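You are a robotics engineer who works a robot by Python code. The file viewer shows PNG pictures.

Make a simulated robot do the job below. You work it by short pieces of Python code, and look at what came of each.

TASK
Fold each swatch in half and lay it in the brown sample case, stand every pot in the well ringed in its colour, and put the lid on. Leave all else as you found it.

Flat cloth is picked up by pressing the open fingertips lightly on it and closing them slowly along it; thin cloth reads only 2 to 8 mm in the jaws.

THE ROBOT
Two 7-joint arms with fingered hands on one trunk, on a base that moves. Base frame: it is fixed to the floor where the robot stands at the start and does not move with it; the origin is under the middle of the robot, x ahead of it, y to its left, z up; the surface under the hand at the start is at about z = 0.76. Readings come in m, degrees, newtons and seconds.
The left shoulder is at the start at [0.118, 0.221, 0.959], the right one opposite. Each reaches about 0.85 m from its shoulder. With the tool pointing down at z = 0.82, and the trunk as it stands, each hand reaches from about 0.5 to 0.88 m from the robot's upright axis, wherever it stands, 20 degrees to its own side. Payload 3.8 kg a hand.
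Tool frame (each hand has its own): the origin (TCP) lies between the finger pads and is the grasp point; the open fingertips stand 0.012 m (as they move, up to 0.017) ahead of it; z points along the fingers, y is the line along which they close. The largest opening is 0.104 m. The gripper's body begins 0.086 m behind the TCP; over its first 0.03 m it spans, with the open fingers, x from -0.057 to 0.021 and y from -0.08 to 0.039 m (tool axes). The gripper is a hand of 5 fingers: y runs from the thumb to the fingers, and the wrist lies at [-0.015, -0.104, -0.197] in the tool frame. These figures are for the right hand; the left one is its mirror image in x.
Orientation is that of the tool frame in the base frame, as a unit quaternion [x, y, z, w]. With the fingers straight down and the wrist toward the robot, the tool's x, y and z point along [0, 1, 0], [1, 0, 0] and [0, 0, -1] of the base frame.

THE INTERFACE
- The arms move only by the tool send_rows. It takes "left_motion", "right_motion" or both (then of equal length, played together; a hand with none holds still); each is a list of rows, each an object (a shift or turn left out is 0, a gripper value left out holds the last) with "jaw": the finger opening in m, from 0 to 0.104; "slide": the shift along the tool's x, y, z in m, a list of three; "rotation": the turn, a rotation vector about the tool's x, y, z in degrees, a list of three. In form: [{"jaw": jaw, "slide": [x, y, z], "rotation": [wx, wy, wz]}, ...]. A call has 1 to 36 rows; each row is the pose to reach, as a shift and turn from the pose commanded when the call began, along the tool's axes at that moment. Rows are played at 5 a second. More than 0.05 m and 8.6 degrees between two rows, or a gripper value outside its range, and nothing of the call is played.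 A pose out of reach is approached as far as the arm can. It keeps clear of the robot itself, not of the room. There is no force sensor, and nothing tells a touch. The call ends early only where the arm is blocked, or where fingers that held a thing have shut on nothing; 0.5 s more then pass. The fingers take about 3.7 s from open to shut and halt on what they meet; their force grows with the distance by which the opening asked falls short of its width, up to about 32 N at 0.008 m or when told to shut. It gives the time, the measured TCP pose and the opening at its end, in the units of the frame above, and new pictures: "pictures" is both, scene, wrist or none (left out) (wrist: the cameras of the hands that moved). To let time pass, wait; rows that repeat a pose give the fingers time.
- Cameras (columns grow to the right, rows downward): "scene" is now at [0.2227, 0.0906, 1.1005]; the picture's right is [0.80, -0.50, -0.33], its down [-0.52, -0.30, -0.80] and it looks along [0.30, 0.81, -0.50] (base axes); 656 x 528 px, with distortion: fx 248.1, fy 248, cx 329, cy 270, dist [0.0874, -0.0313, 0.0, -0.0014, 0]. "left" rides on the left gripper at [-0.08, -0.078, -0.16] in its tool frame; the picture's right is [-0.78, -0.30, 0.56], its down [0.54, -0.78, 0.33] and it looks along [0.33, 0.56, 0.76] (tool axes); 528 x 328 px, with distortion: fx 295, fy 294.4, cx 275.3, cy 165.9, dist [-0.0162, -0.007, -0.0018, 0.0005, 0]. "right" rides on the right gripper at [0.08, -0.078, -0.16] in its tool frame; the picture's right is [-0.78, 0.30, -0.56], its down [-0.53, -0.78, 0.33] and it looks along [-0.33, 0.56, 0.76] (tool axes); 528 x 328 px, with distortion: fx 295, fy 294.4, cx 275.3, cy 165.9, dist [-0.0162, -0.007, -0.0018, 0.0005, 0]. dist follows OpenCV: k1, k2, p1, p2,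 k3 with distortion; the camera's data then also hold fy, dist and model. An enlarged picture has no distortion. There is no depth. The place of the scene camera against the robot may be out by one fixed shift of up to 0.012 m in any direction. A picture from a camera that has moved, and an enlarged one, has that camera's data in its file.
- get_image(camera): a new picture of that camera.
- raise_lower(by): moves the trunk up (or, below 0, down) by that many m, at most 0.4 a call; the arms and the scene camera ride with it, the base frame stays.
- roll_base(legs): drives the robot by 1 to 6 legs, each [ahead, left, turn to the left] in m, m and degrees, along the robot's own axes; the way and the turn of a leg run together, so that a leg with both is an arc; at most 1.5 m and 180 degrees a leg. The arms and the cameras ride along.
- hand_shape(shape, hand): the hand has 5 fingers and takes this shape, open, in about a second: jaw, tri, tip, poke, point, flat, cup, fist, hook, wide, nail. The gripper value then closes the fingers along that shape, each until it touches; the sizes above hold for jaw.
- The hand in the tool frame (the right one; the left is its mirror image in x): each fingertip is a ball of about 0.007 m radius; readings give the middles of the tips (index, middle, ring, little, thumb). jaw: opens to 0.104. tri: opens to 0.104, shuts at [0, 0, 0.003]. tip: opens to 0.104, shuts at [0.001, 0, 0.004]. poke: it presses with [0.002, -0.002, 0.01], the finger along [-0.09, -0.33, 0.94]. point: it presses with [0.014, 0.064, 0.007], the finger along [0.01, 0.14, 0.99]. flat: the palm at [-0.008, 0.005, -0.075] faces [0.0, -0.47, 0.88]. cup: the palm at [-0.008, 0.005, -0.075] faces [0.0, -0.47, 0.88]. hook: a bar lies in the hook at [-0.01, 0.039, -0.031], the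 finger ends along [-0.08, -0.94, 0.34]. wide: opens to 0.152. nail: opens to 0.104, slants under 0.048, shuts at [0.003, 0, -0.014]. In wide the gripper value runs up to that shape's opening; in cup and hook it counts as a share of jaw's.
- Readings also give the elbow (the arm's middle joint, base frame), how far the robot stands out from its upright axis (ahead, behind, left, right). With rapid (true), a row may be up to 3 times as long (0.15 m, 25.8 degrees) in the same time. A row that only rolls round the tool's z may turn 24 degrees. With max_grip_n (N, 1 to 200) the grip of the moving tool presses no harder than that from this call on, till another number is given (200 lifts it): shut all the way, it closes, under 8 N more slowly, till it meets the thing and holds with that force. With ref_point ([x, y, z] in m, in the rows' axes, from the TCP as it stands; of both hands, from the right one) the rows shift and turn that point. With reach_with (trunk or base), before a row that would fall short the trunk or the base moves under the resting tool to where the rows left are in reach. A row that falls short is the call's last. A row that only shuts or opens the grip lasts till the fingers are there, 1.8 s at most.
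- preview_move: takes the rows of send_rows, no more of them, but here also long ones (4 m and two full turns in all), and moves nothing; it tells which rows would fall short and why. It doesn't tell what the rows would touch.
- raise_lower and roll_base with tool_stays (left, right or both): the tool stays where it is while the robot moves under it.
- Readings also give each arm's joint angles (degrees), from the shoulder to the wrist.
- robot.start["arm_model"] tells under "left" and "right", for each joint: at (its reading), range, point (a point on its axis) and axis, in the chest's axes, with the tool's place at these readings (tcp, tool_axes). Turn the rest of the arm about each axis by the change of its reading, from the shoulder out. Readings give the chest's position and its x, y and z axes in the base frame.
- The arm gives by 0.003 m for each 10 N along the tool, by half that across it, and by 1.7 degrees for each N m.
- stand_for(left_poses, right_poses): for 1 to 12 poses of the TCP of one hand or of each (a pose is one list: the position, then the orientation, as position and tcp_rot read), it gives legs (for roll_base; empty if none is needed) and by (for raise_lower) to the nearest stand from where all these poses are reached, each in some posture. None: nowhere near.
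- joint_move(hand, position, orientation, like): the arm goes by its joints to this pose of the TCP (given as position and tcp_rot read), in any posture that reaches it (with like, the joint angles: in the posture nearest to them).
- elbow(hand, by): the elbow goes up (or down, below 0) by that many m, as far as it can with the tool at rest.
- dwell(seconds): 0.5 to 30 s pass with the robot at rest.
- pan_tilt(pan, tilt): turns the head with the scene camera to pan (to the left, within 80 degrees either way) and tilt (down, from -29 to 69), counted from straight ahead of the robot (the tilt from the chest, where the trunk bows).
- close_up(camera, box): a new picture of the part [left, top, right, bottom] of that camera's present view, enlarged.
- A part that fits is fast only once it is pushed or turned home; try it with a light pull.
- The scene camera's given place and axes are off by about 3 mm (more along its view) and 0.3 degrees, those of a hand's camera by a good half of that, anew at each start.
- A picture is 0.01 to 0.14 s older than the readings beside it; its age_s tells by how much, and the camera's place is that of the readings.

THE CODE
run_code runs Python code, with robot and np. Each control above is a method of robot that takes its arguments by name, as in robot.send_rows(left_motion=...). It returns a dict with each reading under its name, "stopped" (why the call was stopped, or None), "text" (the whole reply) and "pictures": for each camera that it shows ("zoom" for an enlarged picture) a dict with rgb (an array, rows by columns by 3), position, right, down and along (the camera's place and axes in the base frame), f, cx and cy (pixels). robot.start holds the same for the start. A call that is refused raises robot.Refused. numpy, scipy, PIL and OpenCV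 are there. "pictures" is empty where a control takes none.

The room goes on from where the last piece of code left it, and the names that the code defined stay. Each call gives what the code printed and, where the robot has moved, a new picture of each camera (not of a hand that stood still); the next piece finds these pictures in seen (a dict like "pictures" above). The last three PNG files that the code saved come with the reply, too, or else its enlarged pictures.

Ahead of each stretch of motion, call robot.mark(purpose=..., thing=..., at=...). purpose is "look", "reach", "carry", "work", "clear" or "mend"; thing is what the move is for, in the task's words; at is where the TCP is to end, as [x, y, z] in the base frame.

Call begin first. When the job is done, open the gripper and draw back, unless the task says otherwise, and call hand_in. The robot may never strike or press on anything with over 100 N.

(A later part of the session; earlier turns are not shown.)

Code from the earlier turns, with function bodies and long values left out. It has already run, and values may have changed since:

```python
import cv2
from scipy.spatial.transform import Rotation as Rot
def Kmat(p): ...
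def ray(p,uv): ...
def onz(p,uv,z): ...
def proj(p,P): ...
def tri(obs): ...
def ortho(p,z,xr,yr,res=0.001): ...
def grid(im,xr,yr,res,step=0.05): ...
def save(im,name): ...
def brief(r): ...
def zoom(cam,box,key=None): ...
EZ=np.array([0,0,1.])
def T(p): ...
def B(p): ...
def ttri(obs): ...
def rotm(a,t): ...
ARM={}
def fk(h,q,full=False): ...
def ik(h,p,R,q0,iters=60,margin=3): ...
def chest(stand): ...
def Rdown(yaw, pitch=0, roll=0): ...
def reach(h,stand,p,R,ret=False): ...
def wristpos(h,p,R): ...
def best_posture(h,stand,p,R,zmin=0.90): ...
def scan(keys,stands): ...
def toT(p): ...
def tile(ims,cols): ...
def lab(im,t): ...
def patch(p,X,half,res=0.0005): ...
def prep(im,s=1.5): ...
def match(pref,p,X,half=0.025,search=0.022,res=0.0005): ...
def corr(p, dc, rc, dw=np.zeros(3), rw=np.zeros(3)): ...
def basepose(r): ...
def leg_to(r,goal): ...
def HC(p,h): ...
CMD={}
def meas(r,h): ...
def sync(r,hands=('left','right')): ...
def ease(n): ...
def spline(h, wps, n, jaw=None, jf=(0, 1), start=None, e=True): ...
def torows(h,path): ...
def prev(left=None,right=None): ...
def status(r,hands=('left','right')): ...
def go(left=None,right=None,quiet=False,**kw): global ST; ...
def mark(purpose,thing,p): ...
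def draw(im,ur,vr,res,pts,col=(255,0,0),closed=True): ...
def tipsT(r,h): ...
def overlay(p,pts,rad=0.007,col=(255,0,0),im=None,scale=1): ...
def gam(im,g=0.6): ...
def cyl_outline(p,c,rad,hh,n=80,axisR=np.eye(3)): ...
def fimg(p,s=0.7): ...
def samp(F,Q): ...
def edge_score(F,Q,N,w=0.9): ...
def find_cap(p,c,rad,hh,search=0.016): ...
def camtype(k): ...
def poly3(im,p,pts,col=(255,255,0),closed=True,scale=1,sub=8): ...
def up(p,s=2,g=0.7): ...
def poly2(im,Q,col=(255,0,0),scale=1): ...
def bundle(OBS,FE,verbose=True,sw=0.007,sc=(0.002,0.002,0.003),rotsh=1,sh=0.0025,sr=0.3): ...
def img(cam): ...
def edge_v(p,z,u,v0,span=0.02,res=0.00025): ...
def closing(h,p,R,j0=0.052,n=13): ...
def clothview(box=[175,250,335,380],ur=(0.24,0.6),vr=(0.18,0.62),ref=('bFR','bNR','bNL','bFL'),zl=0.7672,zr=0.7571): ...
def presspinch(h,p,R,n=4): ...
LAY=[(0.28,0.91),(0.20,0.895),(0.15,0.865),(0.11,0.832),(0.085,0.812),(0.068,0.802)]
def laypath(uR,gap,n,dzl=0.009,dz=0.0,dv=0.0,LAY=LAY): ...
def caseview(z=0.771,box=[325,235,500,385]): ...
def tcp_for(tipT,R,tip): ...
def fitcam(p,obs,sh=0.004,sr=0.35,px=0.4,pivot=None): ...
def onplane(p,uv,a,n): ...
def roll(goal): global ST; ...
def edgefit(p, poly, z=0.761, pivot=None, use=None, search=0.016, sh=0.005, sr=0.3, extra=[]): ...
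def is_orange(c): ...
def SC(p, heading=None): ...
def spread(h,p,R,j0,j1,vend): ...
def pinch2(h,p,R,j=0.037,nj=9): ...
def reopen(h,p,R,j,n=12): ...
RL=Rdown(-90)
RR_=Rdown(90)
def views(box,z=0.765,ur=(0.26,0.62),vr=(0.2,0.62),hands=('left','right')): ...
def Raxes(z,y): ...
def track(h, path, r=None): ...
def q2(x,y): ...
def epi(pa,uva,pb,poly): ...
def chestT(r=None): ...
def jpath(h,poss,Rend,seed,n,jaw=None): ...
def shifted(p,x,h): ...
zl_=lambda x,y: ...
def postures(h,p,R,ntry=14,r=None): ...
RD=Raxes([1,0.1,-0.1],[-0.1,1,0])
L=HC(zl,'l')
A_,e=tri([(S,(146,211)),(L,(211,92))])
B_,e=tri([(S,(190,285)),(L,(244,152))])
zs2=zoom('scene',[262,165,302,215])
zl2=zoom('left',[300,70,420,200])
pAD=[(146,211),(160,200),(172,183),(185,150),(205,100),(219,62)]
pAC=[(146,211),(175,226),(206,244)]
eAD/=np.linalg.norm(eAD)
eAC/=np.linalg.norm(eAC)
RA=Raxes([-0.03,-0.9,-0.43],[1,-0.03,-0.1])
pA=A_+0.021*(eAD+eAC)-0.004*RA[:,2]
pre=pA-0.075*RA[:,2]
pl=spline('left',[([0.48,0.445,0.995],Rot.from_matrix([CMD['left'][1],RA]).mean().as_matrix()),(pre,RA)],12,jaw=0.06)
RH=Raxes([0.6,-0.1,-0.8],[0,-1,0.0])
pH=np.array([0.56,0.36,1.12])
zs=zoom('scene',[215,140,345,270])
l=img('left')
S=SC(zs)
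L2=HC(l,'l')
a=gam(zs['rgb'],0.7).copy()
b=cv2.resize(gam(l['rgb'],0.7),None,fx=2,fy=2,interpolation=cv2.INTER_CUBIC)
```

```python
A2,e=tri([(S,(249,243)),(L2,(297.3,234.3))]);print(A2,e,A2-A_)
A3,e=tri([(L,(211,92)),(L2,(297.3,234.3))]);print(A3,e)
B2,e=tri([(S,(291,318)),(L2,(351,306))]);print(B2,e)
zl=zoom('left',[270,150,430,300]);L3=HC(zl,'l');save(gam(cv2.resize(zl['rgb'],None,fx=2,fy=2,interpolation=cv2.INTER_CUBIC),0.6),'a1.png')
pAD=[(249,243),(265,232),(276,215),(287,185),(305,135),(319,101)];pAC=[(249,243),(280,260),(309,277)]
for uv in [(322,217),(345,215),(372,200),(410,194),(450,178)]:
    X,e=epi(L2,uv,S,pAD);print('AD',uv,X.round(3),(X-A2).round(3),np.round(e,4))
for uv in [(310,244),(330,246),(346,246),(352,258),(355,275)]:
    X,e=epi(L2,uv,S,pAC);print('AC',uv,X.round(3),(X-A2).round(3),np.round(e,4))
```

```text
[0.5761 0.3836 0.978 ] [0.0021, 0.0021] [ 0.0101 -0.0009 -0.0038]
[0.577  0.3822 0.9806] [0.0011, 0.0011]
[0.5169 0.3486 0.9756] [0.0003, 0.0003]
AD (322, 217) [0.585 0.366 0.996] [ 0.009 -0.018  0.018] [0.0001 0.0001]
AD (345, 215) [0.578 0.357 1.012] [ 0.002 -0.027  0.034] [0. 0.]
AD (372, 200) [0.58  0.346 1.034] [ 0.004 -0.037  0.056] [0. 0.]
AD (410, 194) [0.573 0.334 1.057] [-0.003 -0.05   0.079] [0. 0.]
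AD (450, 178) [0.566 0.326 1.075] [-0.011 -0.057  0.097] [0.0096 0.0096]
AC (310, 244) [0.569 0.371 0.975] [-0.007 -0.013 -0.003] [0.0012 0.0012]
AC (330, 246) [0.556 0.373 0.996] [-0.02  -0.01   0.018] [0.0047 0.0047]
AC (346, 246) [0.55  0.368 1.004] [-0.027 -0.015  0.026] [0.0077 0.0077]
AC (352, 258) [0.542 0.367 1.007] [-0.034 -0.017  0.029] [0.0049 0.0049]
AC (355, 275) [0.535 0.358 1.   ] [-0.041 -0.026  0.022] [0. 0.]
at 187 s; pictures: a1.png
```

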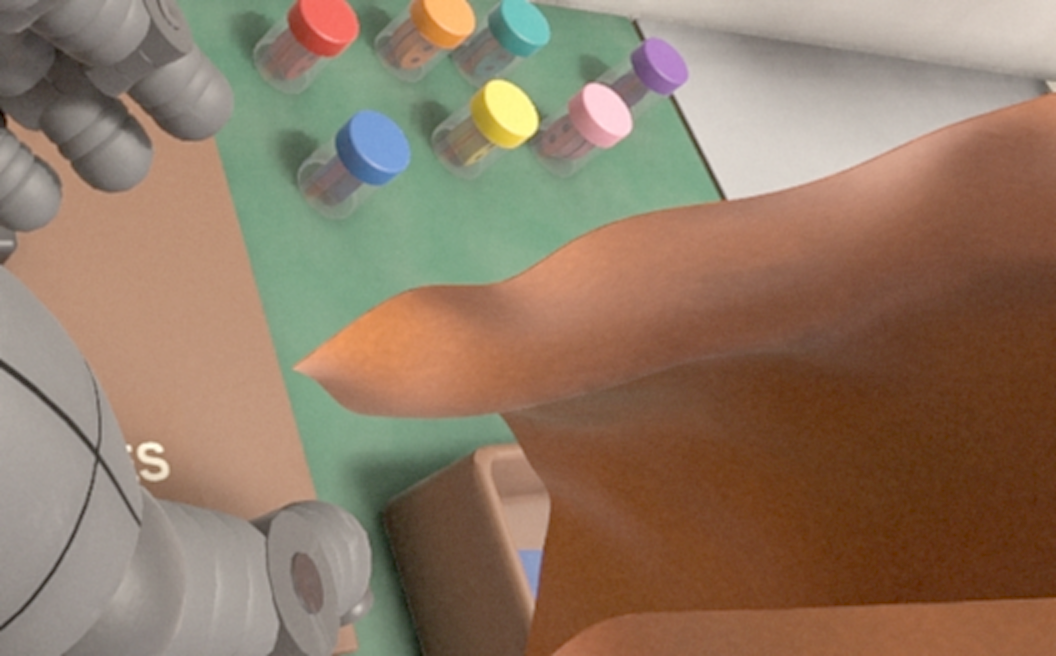

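```python
pA=np.array([0.573,0.357,0.984])
mark('reach','orange swatch',pA)
pl=spline('left',[(pA,RA)],5,jaw=0.05)
pl+=[[pA,RA,0.0] for i in range(2)]
r=go(pl,None,max_grip_n=13)
zs=zoom('scene',[215,140,345,270]);zl=zoom('left',[190,130,400,300])
save(gam(zs['rgb'],0.7),'a0.png');save(gam(cv2.resize(zl['rgb'],None,fx=2,fy=2,interpolation=cv2.INTER_CUBIC),0.6),'a1.png')
```

```text
t 190.8 stopped None [("left joints allow a turn about the tool's z of", [110.0, -140.0])]
left p [0.5725 0.3556 0.9847] err mm [-0.5 -1.4  0.7] rot err [ 0.1 -0.   0.2] w 0.0 q [24.1, 46.5, -13.4, 97.7, 91.3, -49.1, 33.5] elb [0.16 0.62 1.01]
   tips [[-0.0081, 0.0026, 0.0039], [0.0114, 0.0022, 0.004], [0.0277, 0.0003, -0.0001], [0.0429, 0.0028, -0.0121], [0.0003, -0.0045, 0.0038]]
chest [0.0047 0.1973 1.1956] base [ 0.0074  0.1992 -2.9   ]
at 191 s; pictures: scene, left, a0.png, a1.png
```

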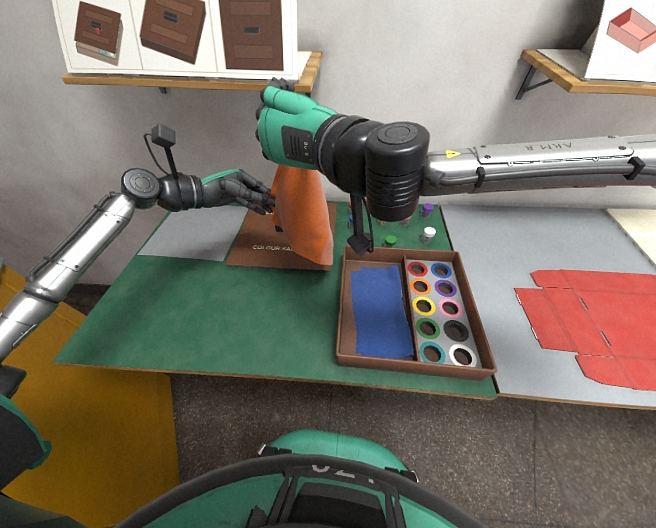

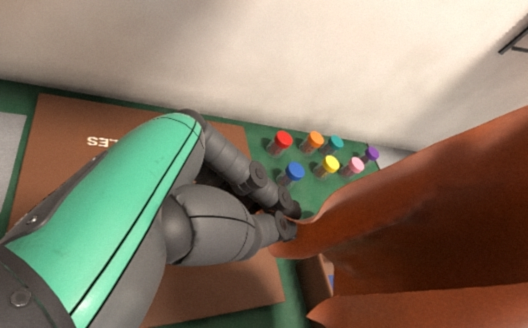

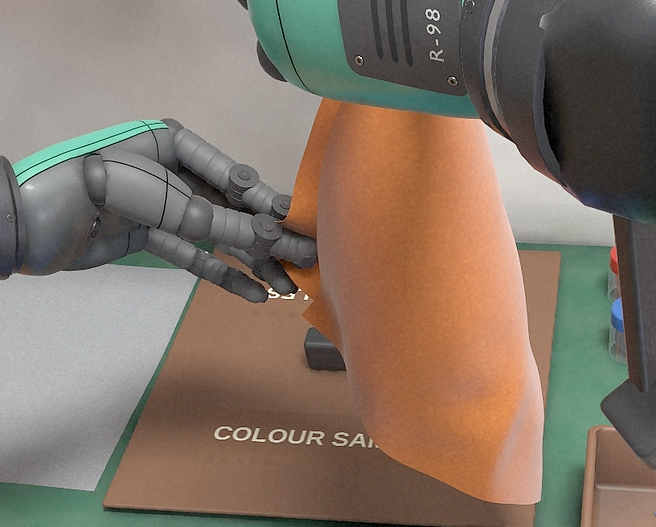

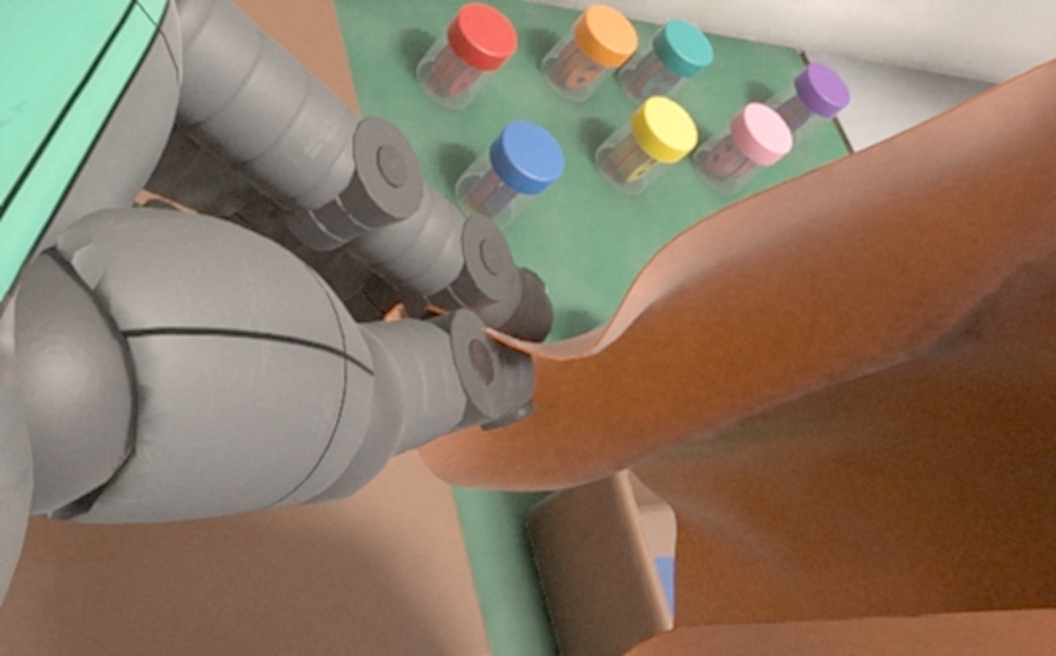

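```python
RH=Raxes([0.14,0.25,-0.96],[0.87,-0.5,0]);pH=np.array([0.53,0.365,1.125])
RD2=rotm(EZ,np.radians(20))@Raxes([1,0.1,-0.45],[-0.1,1,0]);pD2=np.array([0.455,0.235,1.055])
n=14
pl=spline('left',[([0.56,0.385,1.04],Rot.from_matrix([RA,RA,RH]).mean().as_matrix()),(pH,RH)],n)
pr=spline('right',[([0.485,0.25,1.11],Rot.from_matrix([RD,RD2]).mean().as_matrix()),(pD2,RD2)],n)
print([round(float(np.linalg.norm(a[0]-b[0])),3) for a,b in zip(pl,pr)])
prev(pl,pr);track('left',pl);track('right',pr)
```

```text
[0.185, 0.179, 0.173, 0.169, 0.163, 0.158, 0.155, 0.154, 0.155, 0.157, 0.16, 0.162, 0.164, 0.166]
every row is in reach
left fingertips at the last pose, as now bent (base frame): [[0.448, 0.454, 1.119], [0.452, 0.473, 1.124], [0.456, 0.487, 1.134], [0.461, 0.497, 1.149], [0.443, 0.463, 1.122]]
right fingertips at the last pose, as now bent (base frame): [[0.401, 0.321, 1.048], [0.405, 0.329, 1.063], [0.409, 0.326, 1.079], [0.404, 0.325, 1.099], [0.407, 0.318, 1.057]]
   left 3 [ 34.  54. -16. 102.  86. -60.  31.] elb [0.18 0.64 1.05] wr [0.47 0.54 1.16] 0.0
   left 7 [ 55.  55. -27. 108.  73. -78.  27.] elb [0.22 0.64 1.1 ] wr [0.46 0.48 1.26] 0.0
   left 11 [ 70.  50. -38. 113.  61. -93.  19.] elb [0.26 0.62 1.13] wr [0.43 0.41 1.31] 0.0
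   left 13 [ 74.  48. -42. 114.  57. -97.  16.] elb [0.27 0.61 1.13] wr [0.42 0.38 1.32] 0.0
   right 3 [ 105.   38. -101.  126.    6.  -36.    9.] elb [ 0.27 -0.19  1.23] wr [0.33 0.13 1.18] 0.0
   right 7 [ 108.   44. -106.  129.   12.  -24.    6.] elb [ 0.25 -0.22  1.23] wr [0.33 0.09 1.17] 0.0
   right 11 [ 111.   47. -112.  128.   16.  -13.    3.] elb [ 0.24 -0.23  1.24] wr [0.34 0.07 1.16] 0.0
   right 13 [ 112.   47. -115.  128.   17.  -10.    3.] elb [ 0.24 -0.23  1.24] wr [0.34 0.07 1.15] 0.0002
at 192 s; pictures: scene
```

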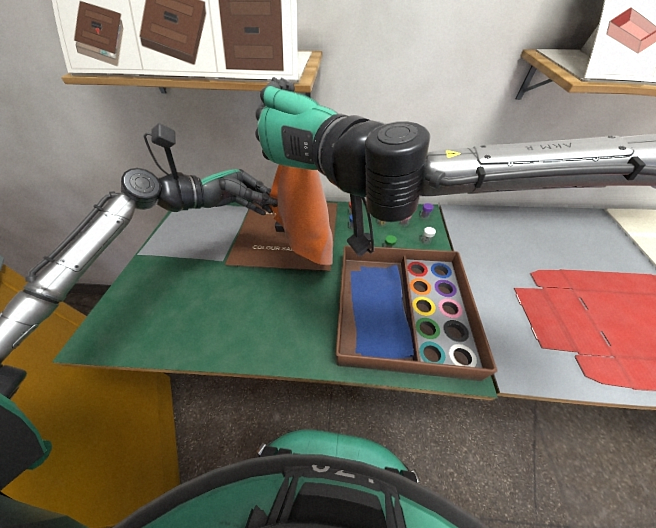

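```python
for p in ([0.33,0.10,1.03],[0.33,0.2,0.9],[0.33,0.07,0.81]):
    for o in postures('right',np.array(p),RR_,20)[:20:4]: print(p,o)
print()
for p in ([0.545,0.10,1.03],[0.545,0.2,0.9],[0.545,0.07,0.81]):
    for o in postures('left',np.array(p),RL,20)[:20:5]: print(p,o)
print(np.degrees(ARM['right']['rng']).round(0))
```

```text
[0.33, 0.1, 1.03] (13, array([ 121.,   63., -110.,  131.,  121.,  -53.,  -36.]), array([ 0.17, -0.28,  1.25]), array([ 0.34, -0.  ,  1.23]))
[0.33, 0.1, 1.03] (13, array([ 42.,  37., -25., 131.,  88., -99., -24.]), array([ 0.19, -0.2 ,  1.02]), array([ 0.34, -0.  ,  1.23]))
[0.33, 0.1, 1.03] (13, array([ 137.,   59., -127.,  131.,  130.,  -46.,  -42.]), array([ 0.16, -0.27,  1.29]), array([ 0.34, -0.  ,  1.23]))
[0.33, 0.1, 1.03] (6, array([  37.,   28.,  -19.,  131.,   82., -109.,  -25.]), array([ 0.19, -0.16,  0.98]), array([ 0.34, -0.  ,  1.23]))
[0.33, 0.2, 0.9] (21, array([ 104.,   39., -115.,  123.,   94.,  -33.,  -16.]), array([ 0.27, -0.2 ,  1.21]), array([0.34, 0.1 , 1.1 ]))
[0.33, 0.2, 0.9] (21, array([ 41.,  34., -53., 123.,  68., -77., -24.]), array([ 0.19, -0.18,  1.  ]), array([0.34, 0.1 , 1.1 ]))
[0.33, 0.2, 0.9] (21, array([ 33.,  28., -45., 123.,  63., -85., -28.]), array([ 0.17, -0.15,  0.96]), array([0.34, 0.1 , 1.1 ]))
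[0.33, 0.2, 0.9] (7, array([  15.,    2.,  -26.,  123.,   42., -108.,  -45.]), array([ 0.11, -0.03,  0.91]), array([0.34, 0.1 , 1.1 ]))
[0.33, 0.07, 0.81] (24, array([ 51.,  63., -75., 120.,  88., -50., -48.]), array([ 0.14, -0.28,  1.09]), array([ 0.34, -0.03,  1.01]))
[0.33, 0.07, 0.81] (24, array([  24.,   55.,  -44.,  120., -101.,   65.,  130.]), array([ 0.1 , -0.26,  1.02]), array([ 0.35, -0.03,  1.01]))
[0.33, 0.07, 0.81] (24, array([  5.,  30., -17., 120.,  62., -89., -59.]), array([ 0.05, -0.16,  0.93]), array([ 0.34, -0.03,  1.01]))
[0.33, 0.07, 0.81] (12, array([   1.,   12.,   -7.,  120., -130.,  103.,  112.]), array([ 0.04, -0.08,  0.9 ]), array([ 0.34, -0.03,  1.01]))
[0.33, 0.07, 0.81] (3, array([ 112.,   50., -144.,  120.,  -59.,   20.,  119.]), array([ 0.22, -0.25,  1.23]), array([ 0.34, -0.03,  1.01]))

[0.545, 0.1, 1.03] (39, array([ 95.,  16., -83.,  68., 109., -67., -39.]), array([0.35, 0.45, 1.19]), array([0.56, 0.2 , 1.23]))
[0.545, 0.1, 1.03] (34, array([ 81.,  11., -59.,  68.,  87., -80., -37.]), array([0.34, 0.43, 1.13]), array([0.56, 0.2 , 1.23]))
[0.545, 0.1, 1.03] (29, array([ 86.,  14., -68.,  68., -85.,  74., 143.]), array([0.34, 0.44, 1.15]), array([0.56, 0.2 , 1.23]))
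[0.545, 0.1, 1.03] (3, array([  61.,  -20.,   -7.,   68.,   30., -107.,  -54.]), array([0.29, 0.3 , 1.06]), array([0.56, 0.2 , 1.23]))
[0.545, 0.2, 0.9] (53, array([ 77.,  30., -78.,  76., 102., -62., -50.]), array([0.32, 0.53, 1.11]), array([0.56, 0.3 , 1.1 ]))
[0.545, 0.2, 0.9] (41, array([ 71.,  29., -68.,  76., -86.,  68., 131.]), array([0.31, 0.52, 1.09]), array([0.56, 0.3 , 1.1 ]))
[0.545, 0.2, 0.9] (36, array([ 59.,  22., -48.,  76.,  78., -79., -50.]), array([0.3 , 0.49, 1.04]), array([0.56, 0.3 , 1.1 ]))
[0.545, 0.2, 0.9] (16, array([  45.,   -0.,  -14.,   76., -135.,   99.,  119.]), array([0.26, 0.4 , 0.99]), array([0.56, 0.3 , 1.1 ]))
[0.545, 0.07, 0.81] (27, array([ 76.,   4., -90.,  49., 107., -51., -55.]), array([0.33, 0.39, 1.09]), array([0.56, 0.17, 1.01]))
[0.545, 0.07, 0.81] (18, array([ 55.,  -5., -41.,  49.,  58., -71., -58.]), array([0.29, 0.36, 1.02]), array([0.56, 0.17, 1.01]))
[0.545, 0.07, 0.81] (5, array([  98.,   -6., -142.,   49.,   -1.,   37.,  100.]), array([0.34, 0.35, 1.18]), array([0.56, 0.17, 1.01]))
[0.545, 0.07, 0.81] (3, array([ 48., -20.,  -8.,  49.,  26., -81., -70.]), array([0.26, 0.3 , 1.01]), array([0.56, 0.17, 1.01]))
[[ -66.  170.]
 [ -23.  147.]
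 [-147.  147.]
 [   2.  144.]
 [-164.  164.]
 [-115.  115.]
 [-172.  172.]]
at 192 s; pictures: none, as the robot has not moved
```

```python
RD2=Raxes([1,0.1,-0.5],[-0.1,1,0]);pD2=np.array([0.46,0.235,1.055])
pr=spline('right',[([0.487,0.25,1.11],Rot.from_matrix([RD,RD2]).mean().as_matrix()),(pD2,RD2)],n)
track('right',pr)
mark('mend','orange swatch',pH)
r=go(pl,pr)
def three(box):
    zs=zoom('scene',box);l=img('left');r_=img('right')
    save(tile([gam(zs['rgb'],0.7),cv2.resize(gam(l['rgb'],0.7),None,fx=1.5,fy=1.5,interpolation=cv2.INTER_CUBIC),cv2.resize(gam(r_['rgb'],0.7),None,fx=1.5,fy=1.5,interpolation=cv2.INTER_CUBIC)],2),'o1.png')
    return SC(zs),HC(l,'l'),HC(r_,'r')
S,L,Rr=three([220,110,400,310])
```

```text
right 3 [ 105.   35. -100.  126.    7.  -44.   10.] elb [ 0.28 -0.18  1.23] wr [0.32 0.14 1.18] 0.0001
   right 7 [ 105.   39. -102.  131.   13.  -43.   10.] elb [ 0.27 -0.2   1.23] wr [0.31 0.12 1.18] 0.0002
   right 11 [ 105.   41. -104.  132.   17.  -42.   10.] elb [ 0.26 -0.21  1.22] wr [0.3  0.12 1.16] 0.0001
   right 13 [ 104.   41. -105.  133.   17.  -42.   10.] elb [ 0.26 -0.21  1.22] wr [0.3  0.11 1.16] 0.0
t 195.1 stopped None [("left joints allow a turn about the tool's z of", [170.0, -160.0]), ("right joints allow a turn about the tool's z of", [170.0, -150.0])]
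left p [0.5295 0.3637 1.1263] err mm [-0.5 -1.3  1.3] rot err [ 0.2 -0.  -0. ] w 0.0 q [73.9, 47.4, -42.2, 114.3, 57.1, -97.4, 15.8] elb [0.27 0.61 1.13]
   tips [[-0.0076, 0.0046, 0.005], [0.0113, 0.0009, 0.0049], [0.0277, 0.0003, -0.0001], [0.0429, 0.0028, -0.0121], [-0.0001, -0.0027, 0.004]]
right p [0.4606 0.2343 1.0543] err mm [ 0.6 -0.7 -0.7] rot err [ 0.3  0.1 -0.1] w 0.0 q [103.7, 41.0, -104.8, 132.7, 17.0, -41.7, 10.3] elb [ 0.26 -0.21  1.22]
   tips [[0.0052, 0.0008, 0.0031], [-0.0116, 0.0052, 0.0046], [-0.0267, -0.0001, 0.0], [-0.0427, 0.0019, -0.0125], [-0.004, -0.0053, 0.0035]]
chest [0.0043 0.1974 1.1963] base [ 0.0074  0.1992 -2.9   ]
at 195 s; pictures: scene, right, left, o1.png
```

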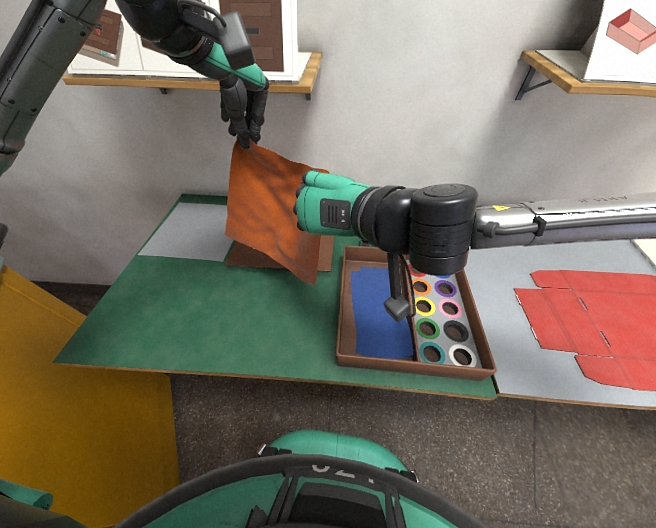

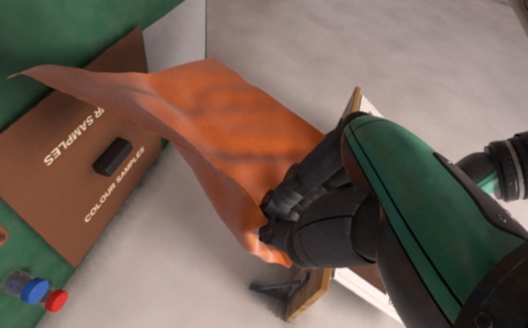

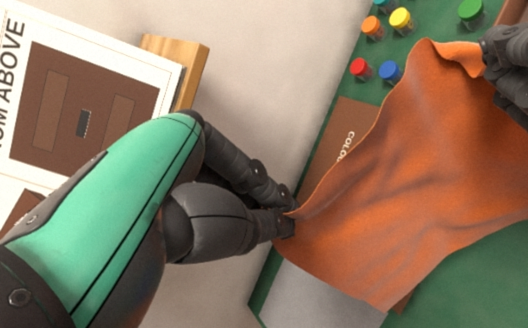

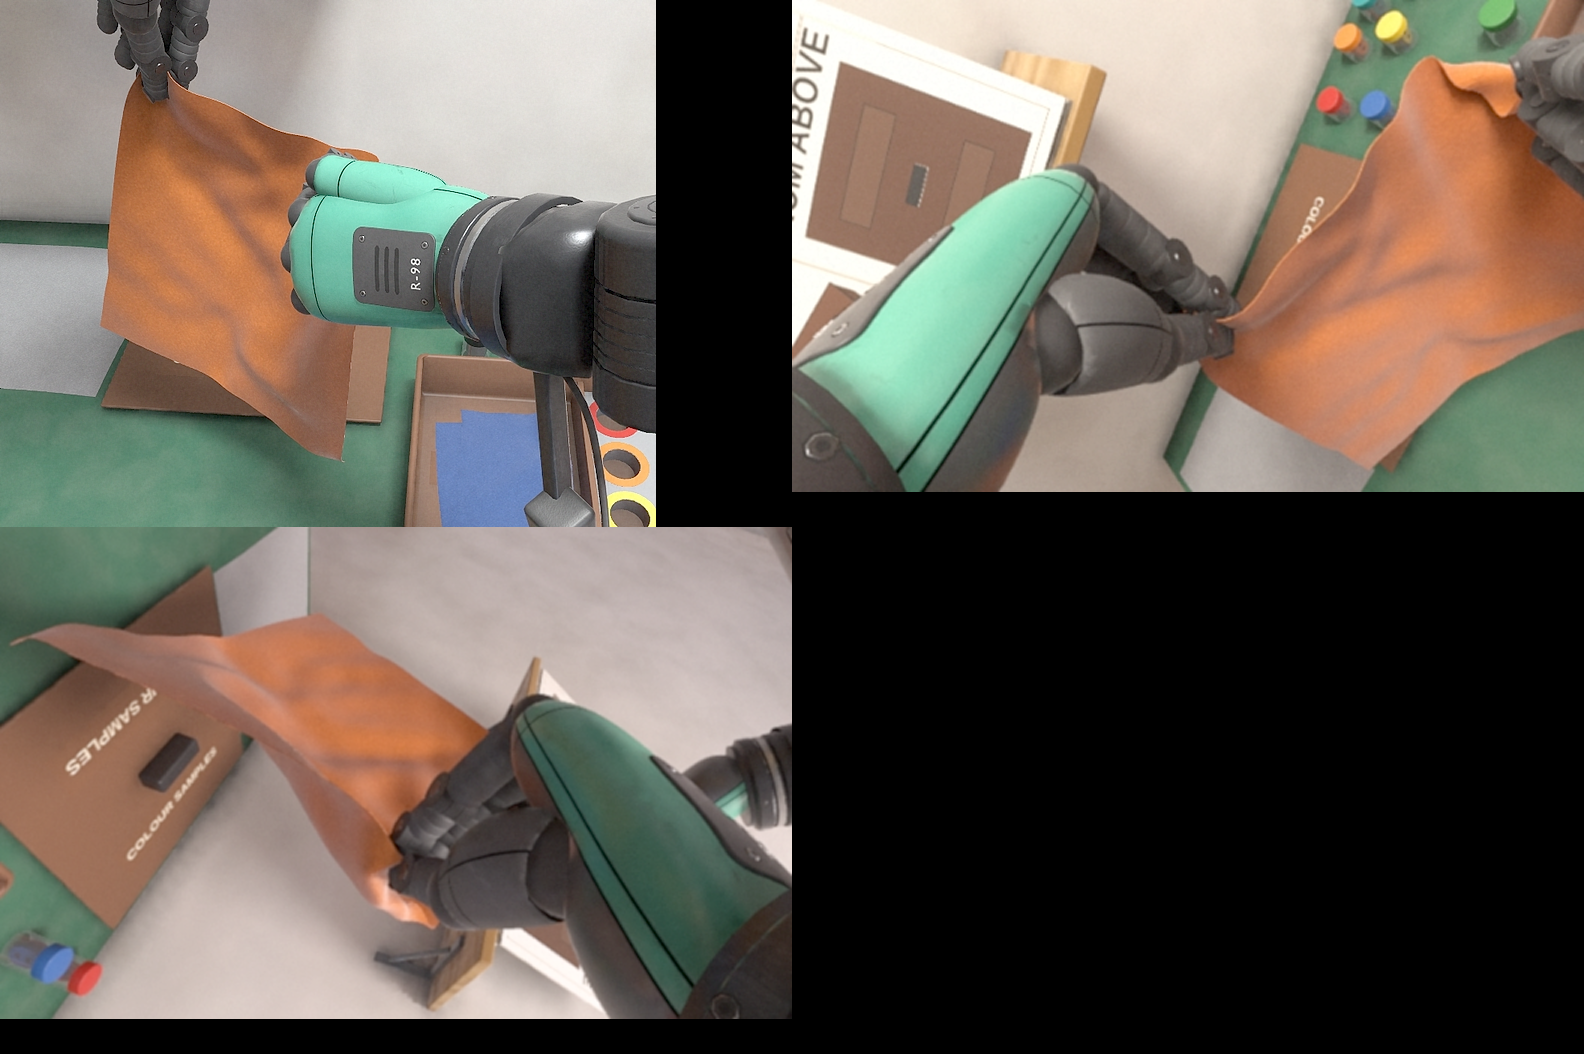

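```python
zl=zoom('left',[400,10,528,130]);zr=zoom('right',[200,170,330,290])
save(gam(cv2.resize(zl['rgb'],None,fx=2,fy=2,interpolation=cv2.INTER_CUBIC),0.6),'a0.png');save(gam(cv2.resize(zr['rgb'],None,fx=2,fy=2,interpolation=cv2.INTER_CUBIC),0.55),'a1.png')
pR=CMD['right'][0];pL=CMD['left'][0]
C_,e=tri([(S,(101,325)),(L,((1372-792)/1.5,469/1.5)),(Rr,(322/1.5,(613-527)/1.5))]);print('C',C_,e,np.linalg.norm(C_-pL))
B_,e=tri([(S,(344,460)),(Rr,(11/1.5,(644-527)/1.5))]);print('B',B_,e,np.linalg.norm(B_-pR),np.linalg.norm(B_-C_))
```

```text
C [0.5206 0.4693 0.9179] [0.0031, 0.0008, 0.0033] 0.23208081135892641
B [0.4344 0.252  0.8632] [0.0032, 0.0032] 0.19423196212329152 0.24008846415067436
at 195 s; pictures: a0.png, a1.png
```

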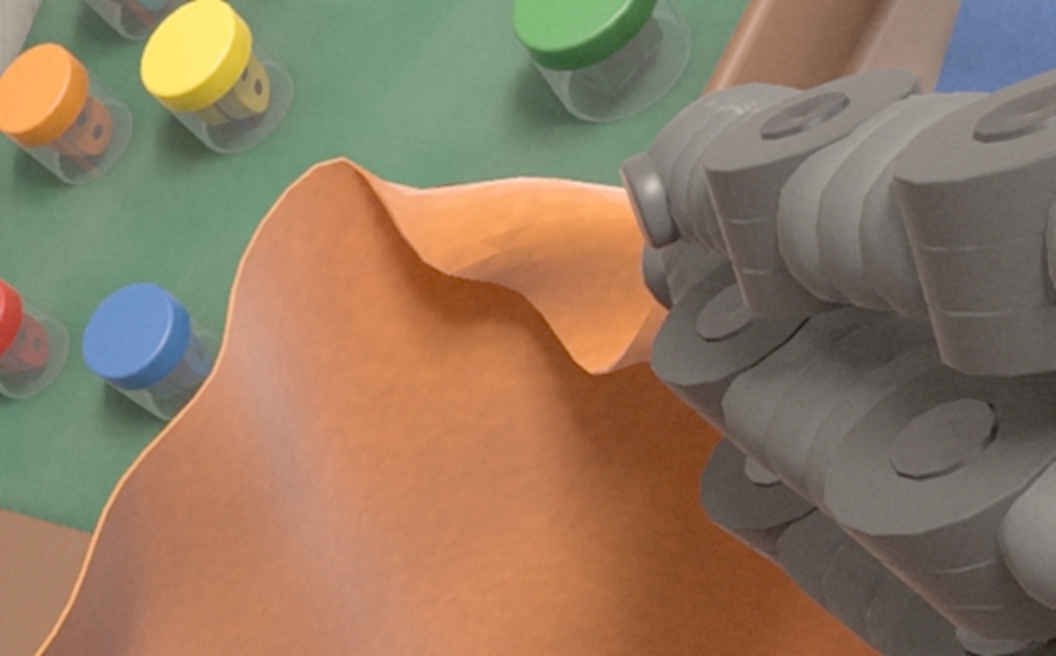

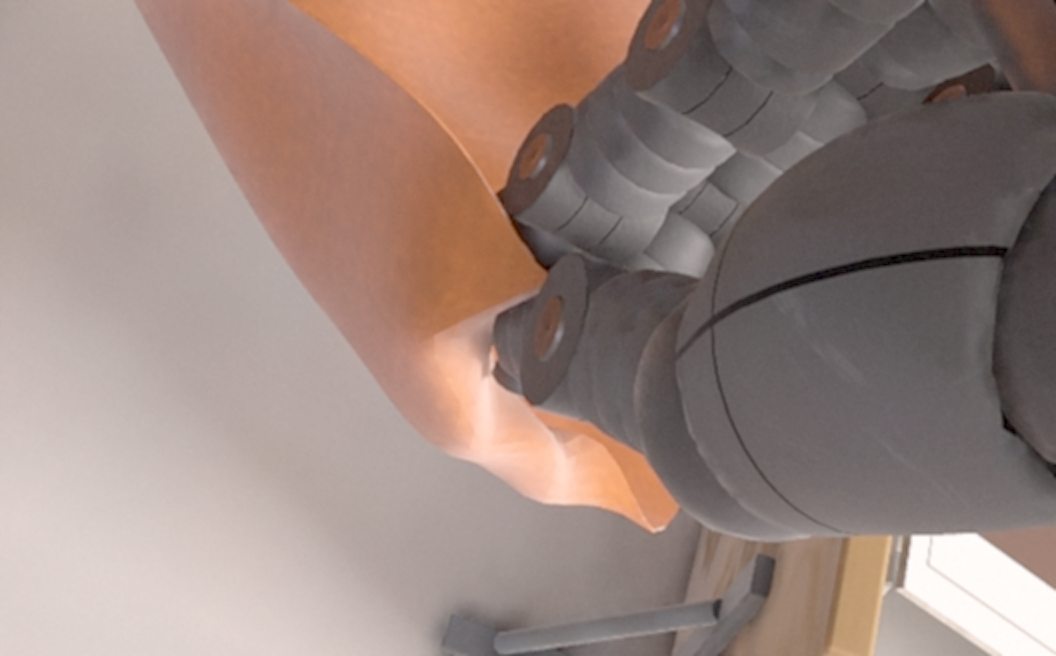

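```python
RH2=Raxes([0.5,0,-0.87],[0,-1,0]);pH2=np.array([0.595,0.34,1.12])
RD3=Raxes([0.8,0,-0.6],[0,1,0]);pD3=np.array([0.47,0.325,0.975])
RD4=Raxes([0.72,0,-0.7],[0,1,0]);pD4=np.array([0.41,0.32,1.02])
n=12
pl=spline('left',[(pH2,RH2)],n);pr=spline('right',[(pD3,RD3)],n)
print([round(float(np.linalg.norm(a[0]-b[0])),3) for a,b in zip(pl,pr)])
pr+=[[pD3,RD3,0.05]];pr+=spline('right',[(pD4,RD4)],4,jaw=0.06,start=pr[-1]);pl+=[pl[-1]]*5
prev(pl,pr);track('left',pl);track('right',pr)
```

```text
[0.162, 0.16, 0.159, 0.159, 0.16, 0.162, 0.166, 0.171, 0.177, 0.183, 0.188, 0.192]
every row is in reach
left fingertips at the last pose, as now bent (base frame): [[0.512, 0.444, 1.112], [0.528, 0.451, 1.122], [0.54, 0.455, 1.135], [0.547, 0.454, 1.153], [0.517, 0.453, 1.117]]
right fingertips at the last pose, as now bent (base frame): [[0.338, 0.395, 1.013], [0.35, 0.401, 1.025], [0.358, 0.398, 1.039], [0.36, 0.4, 1.059], [0.345, 0.39, 1.02]]
   left 3 [ 71.  49. -40. 112.  63. -87.  -3.] elb [0.26 0.61 1.13] wr [0.44 0.4  1.31] 0.0
   left 7 [ 70.  48. -39. 103.  76. -79. -35.] elb [0.26 0.61 1.12] wr [0.47 0.43 1.3 ] 0.0
   left 11 [ 71.  44. -38.  94.  85. -80. -59.] elb [0.28 0.6  1.12] wr [0.51 0.44 1.3 ] 0.0
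   left 15 [ 71.  44. -38.  94.  85. -80. -59.] elb [0.28 0.6  1.12] wr [0.51 0.44 1.3 ] 0.0
   left 16 [ 71.  44. -38.  94.  85. -80. -59.] elb [0.28 0.6  1.12] wr [0.51 0.44 1.3 ] 0.0
   right 3 [ 101.   34. -104.  128.   17.  -45.   13.] elb [ 0.28 -0.18  1.21] wr [0.31 0.15 1.14] 0.0003
   right 7 [  97.   24. -104.  120.   19.  -49.   15.] elb [ 0.31 -0.13  1.19] wr [0.31 0.19 1.12] 0.0
   right 11 [  95.   17. -104.  114.   20.  -50.   17.] elb [ 0.32 -0.1   1.18] wr [0.32 0.22 1.11] 0.0001
   right 15 [ 100.   19. -100.  122.   33.  -55.   17.] elb [ 0.31 -0.11  1.21] wr [0.29 0.22 1.16] 0.0
   right 16 [101.  19. -99. 124.  36. -56.  17.] elb [ 0.31 -0.11  1.22] wr [0.28 0.22 1.17] 0.0
at 195 s; pictures: scene
```

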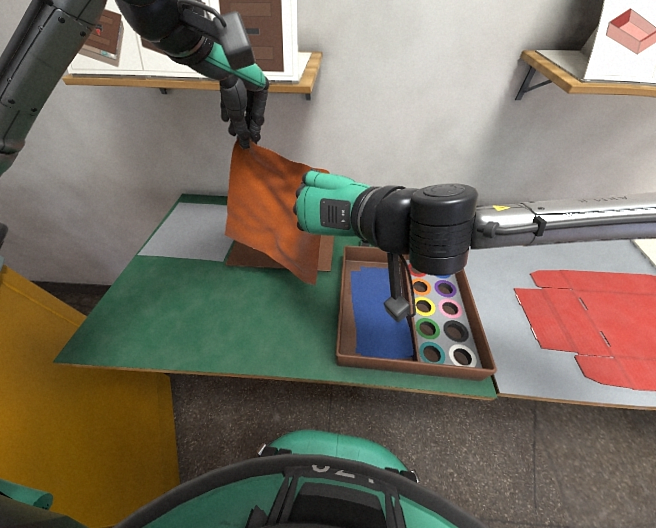

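```python
mark('mend','orange swatch',pD4)
r=go(pl,pr)
S,L,Rr=three([170,110,370,330])
```

```text
t 199.9 stopped None [("left joints allow a turn about the tool's z of", [130.0, -140.0]), ("right joints allow a turn about the tool's z of", [120.0, -160.0])]
left p [0.5949 0.3385 1.1209] err mm [-0.1 -1.5  0.9] rot err [-0.1 -0.3 -0.1] w 0.0 q [71.4, 44.4, -38.1, 94.1, 85.0, -79.3, -58.5] elb [0.28 0.6  1.12]
   tips [[-0.0079, 0.0035, 0.0048], [0.0113, 0.0009, 0.0049], [0.0277, 0.0003, -0.0001], [0.0429, 0.0028, -0.0121], [0.0005, -0.003, 0.0035]]
right p [0.4103 0.3198 1.0192] err mm [ 0.3 -0.2 -0.8] rot err [-0.1  0.2  0.1] w 0.0591 q [101.5, 19.2, -98.6, 123.8, 36.6, -56.0, 16.7] elb [ 0.31 -0.11  1.22]
   tips [[0.0063, 0.0372, 0.004], [-0.0105, 0.0367, 0.0039], [-0.0279, 0.0372, 0.0005], [-0.0429, 0.0401, -0.0117], [0.0, -0.0377, 0.0023]]
chest [0.0047 0.1975 1.1954] base [ 0.0074  0.1992 -2.9   ]
at 200 s; pictures: scene, right, left, o1.png
```

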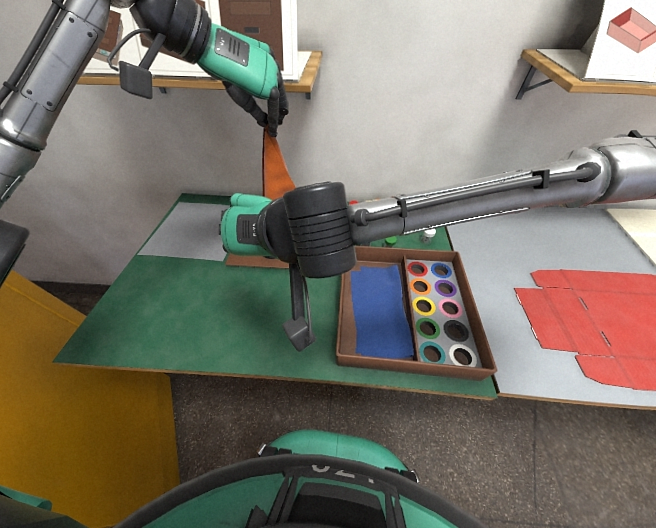

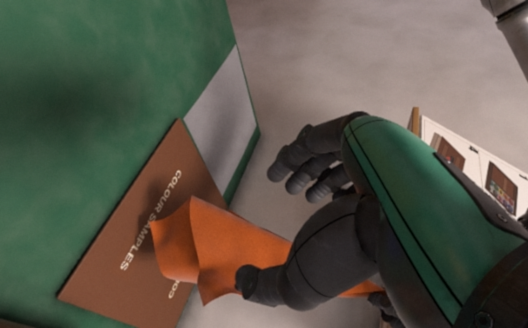

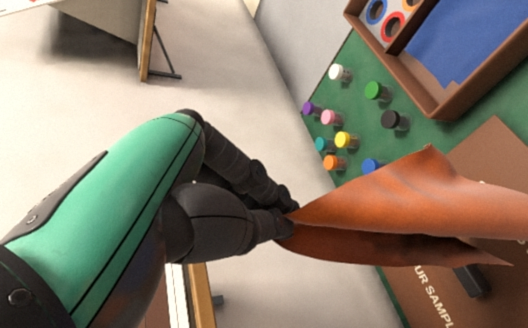

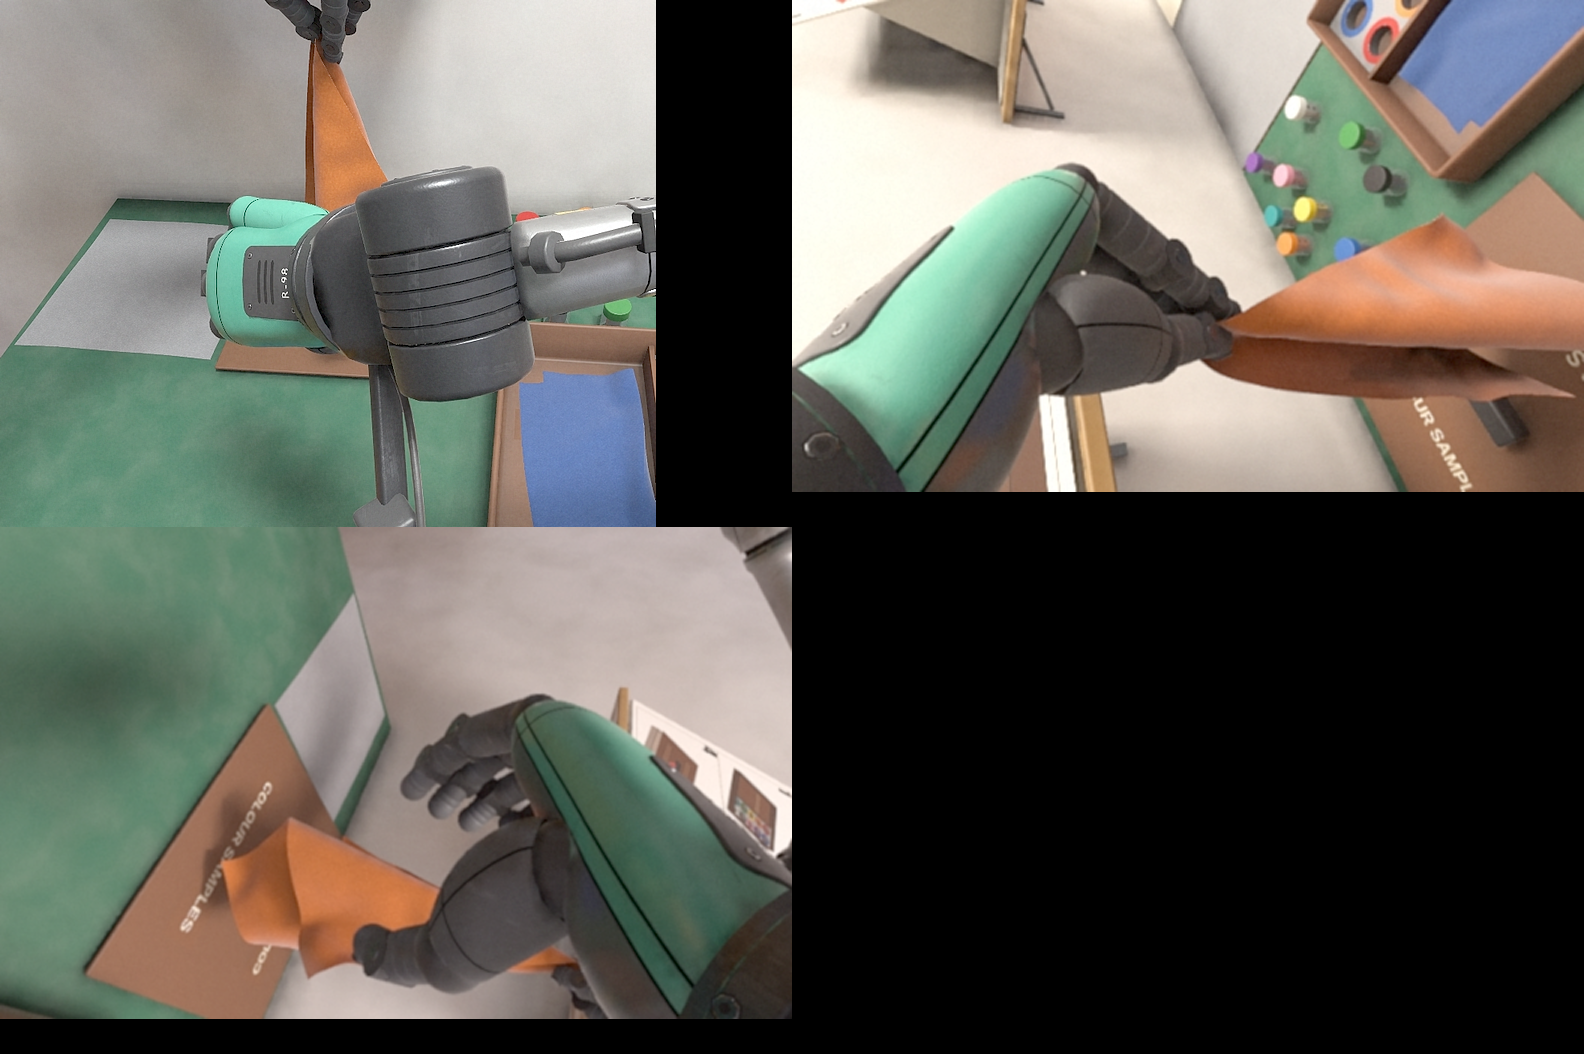

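```python
zr=zoom('right',[130,170,310,320]);zl=zoom('left',[380,130,528,290])
save(gam(cv2.resize(zr['rgb'],None,fx=2,fy=2,interpolation=cv2.INTER_CUBIC),0.55),'a1.png');save(gam(cv2.resize(zl['rgb'],None,fx=2,fy=2,interpolation=cv2.INTER_CUBIC),0.6),'a0.png')
pL=CMD['left'][0]
d=ray(Rr,(192.5,194.5))[0]
for t in np.arange(0.24,0.40,0.01):
    X=Rr['position']+t*d;print(round(t,2),X.round(3),np.linalg.norm(X-pL).round(3),proj(L,X).round(0),proj(S,X).round(0))
```

```text
0.24 [0.422 0.332 0.95 ] 0.242 [[653.  33.]] [[326. 363.]]
0.25 [0.43  0.336 0.945] 0.241 [[647.  50.]] [[325. 360.]]
0.26 [0.437 0.339 0.94 ] 0.239 [[641.  66.]] [[324. 357.]]
0.27 [0.445 0.343 0.935] 0.239 [[635.  82.]] [[323. 354.]]
0.28 [0.452 0.347 0.929] 0.238 [[630.  96.]] [[322. 351.]]
0.29 [0.46  0.351 0.924] 0.238 [[624. 110.]] [[321. 348.]]
0.3 [0.468 0.355 0.919] 0.238 [[619. 123.]] [[320. 345.]]
0.31 [0.475 0.358 0.914] 0.239 [[614. 135.]] [[319. 342.]]
0.32 [0.483 0.362 0.909] 0.24 [[609. 147.]] [[318. 339.]]
0.33 [0.491 0.366 0.903] 0.242 [[605. 158.]] [[317. 337.]]
0.34 [0.498 0.37  0.898] 0.244 [[600. 169.]] [[316. 334.]]
0.35 [0.506 0.374 0.893] 0.246 [[596. 179.]] [[315. 332.]]
0.36 [0.513 0.377 0.888] 0.249 [[592. 189.]] [[314. 330.]]
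0.37 [0.521 0.381 0.882] 0.252 [[588. 198.]] [[313. 327.]]
0.38 [0.529 0.385 0.877] 0.256 [[584. 207.]] [[312. 325.]]
0.39 [0.536 0.389 0.872] 0.26 [[580. 215.]] [[312. 323.]]
0.4 [0.544 0.393 0.867] 0.264 [[577. 223.]] [[311. 321.]]
at 203 s; pictures: a1.png, a0.png
```

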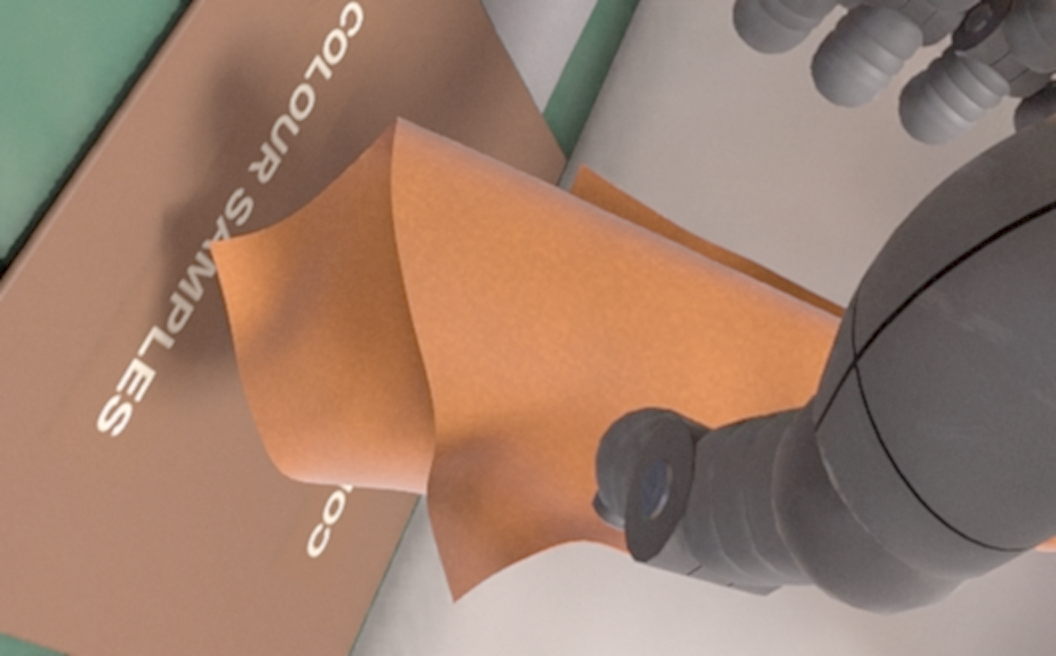

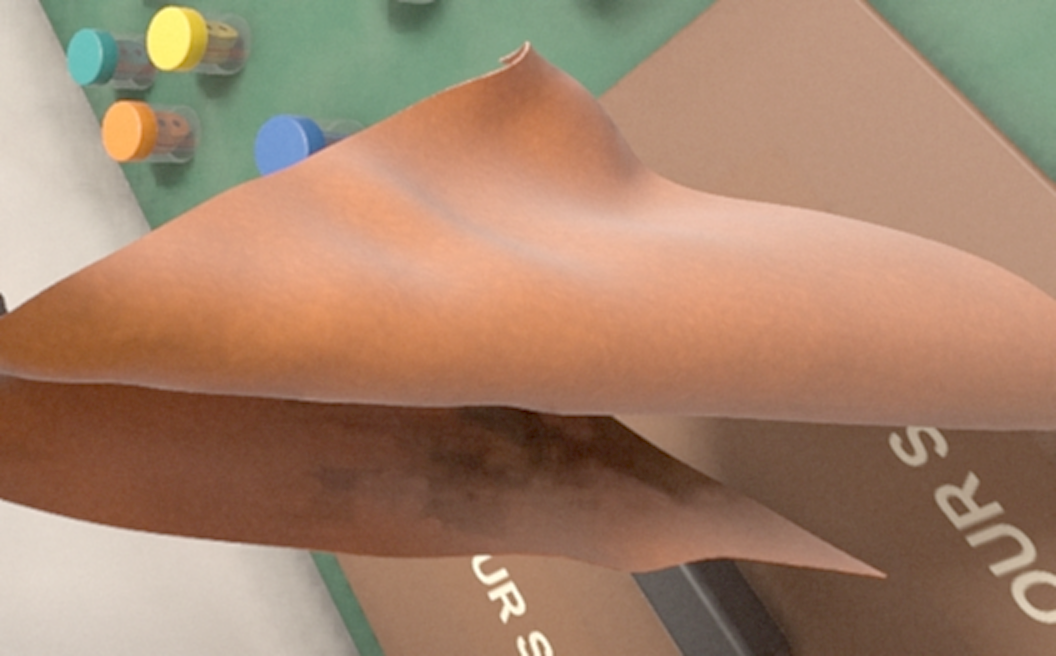

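```python
ZL=HC(zl,'l');ZR=HC(zr,'r')
h2=lambda p:((p[0]-0.5)/2,(p[1]-0.5)/2)
D_,e=tri([(ZL,h2((528,42))),(ZR,h2((455,602)))]);print('D',D_,e,np.linalg.norm(D_-pL))
C_,e=tri([(ZL,h2((887,576))),(ZR,h2((582,166)))]);print('C',C_,e,np.linalg.norm(C_-pL))
pDA=[h2(p) for p in [(455,602),(490,572),(540,548),(585,541),(630,552),(700,570),(770,595),(900,580),(1050,550)]]
pDB=[h2(p) for p in [(455,602),(440,550),(427,490),(436,430),(425,360),(400,260),(392,180),(398,118)]]
for uv in [(500,66),(450,88),(400,112),(330,148),(240,185),(120,250)]:
    X,e=epi(ZL,h2(uv),ZR,pDA);print('DA',uv,X.round(3),(X-D_).round(3),np.round(e,4),np.linalg.norm(X-D_).round(3))
for uv in [(560,68),(595,95),(625,140),(655,175),(720,195),(830,212),(950,245),(1050,300)]:
    X,e=epi(ZL,h2(uv),ZR,pDB);print('DB',uv,X.round(3),(X-D_).round(3),np.round(e,4),np.linalg.norm(X-D_).round(3))
zl3=zoom('left',[410,130,460,175]);zr3=zoom('right',[185,260,245,320])
save(gam(cv2.resize(zl3['rgb'],None,fx=1.5,fy=1.5,interpolation=cv2.INTER_CUBIC),0.6),'a0.png');save(gam(cv2.resize(zr3['rgb'],None,fx=1.5,fy=1.5,interpolation=cv2.INTER_CUBIC),0.55),'a1.png')
```

```text
D [0.572  0.2732 0.9301] [0.0006, 0.0006] 0.20259548233933095
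C [0.5962 0.4085 0.9018] [0.0012, 0.0012] 0.22871028507540114
DA (500, 66) [0.561 0.295 0.976] [-0.011  0.022  0.046] [0. 0.] 0.052
DA (450, 88) [0.567 0.297 0.987] [-0.005  0.023  0.057] [0. 0.] 0.062
DA (400, 112) [0.574 0.298 0.997] [0.002 0.024 0.067] [0. 0.] 0.071
DA (330, 148) [0.58  0.303 1.018] [0.008 0.03  0.087] [0. 0.] 0.093
DA (240, 185) [0.571 0.32  1.061] [-0.001  0.047  0.131] [0. 0.] 0.139
DA (120, 250) [0.589 0.325 1.073] [0.017 0.052 0.143] [0.0054 0.0054] 0.153
DB (560, 68) [0.573 0.28  0.923] [ 0.001  0.007 -0.007] [0. 0.] 0.01
DB (595, 95) [0.574 0.288 0.916] [ 0.002  0.015 -0.014] [0.0001 0.0001] 0.021
DB (625, 140) [0.579 0.299 0.906] [ 0.007  0.025 -0.024] [0. 0.] 0.036
DB (655, 175) [0.581 0.309 0.902] [ 0.009  0.036 -0.028] [0. 0.] 0.046
DB (720, 195) [0.573 0.321 0.898] [ 0.001  0.048 -0.032] [0. 0.] 0.058
DB (830, 212) [0.56  0.336 0.89 ] [-0.012  0.063 -0.04 ] [0.0001 0.0001] 0.075
DB (950, 245) [0.549 0.353 0.88 ] [-0.023  0.08  -0.05 ] [0. 0.] 0.097
DB (1050, 300) [0.545 0.371 0.871] [-0.027  0.098 -0.059] [0.0001 0.0001] 0.117
at 204 s; pictures: a0.png, a1.png
```

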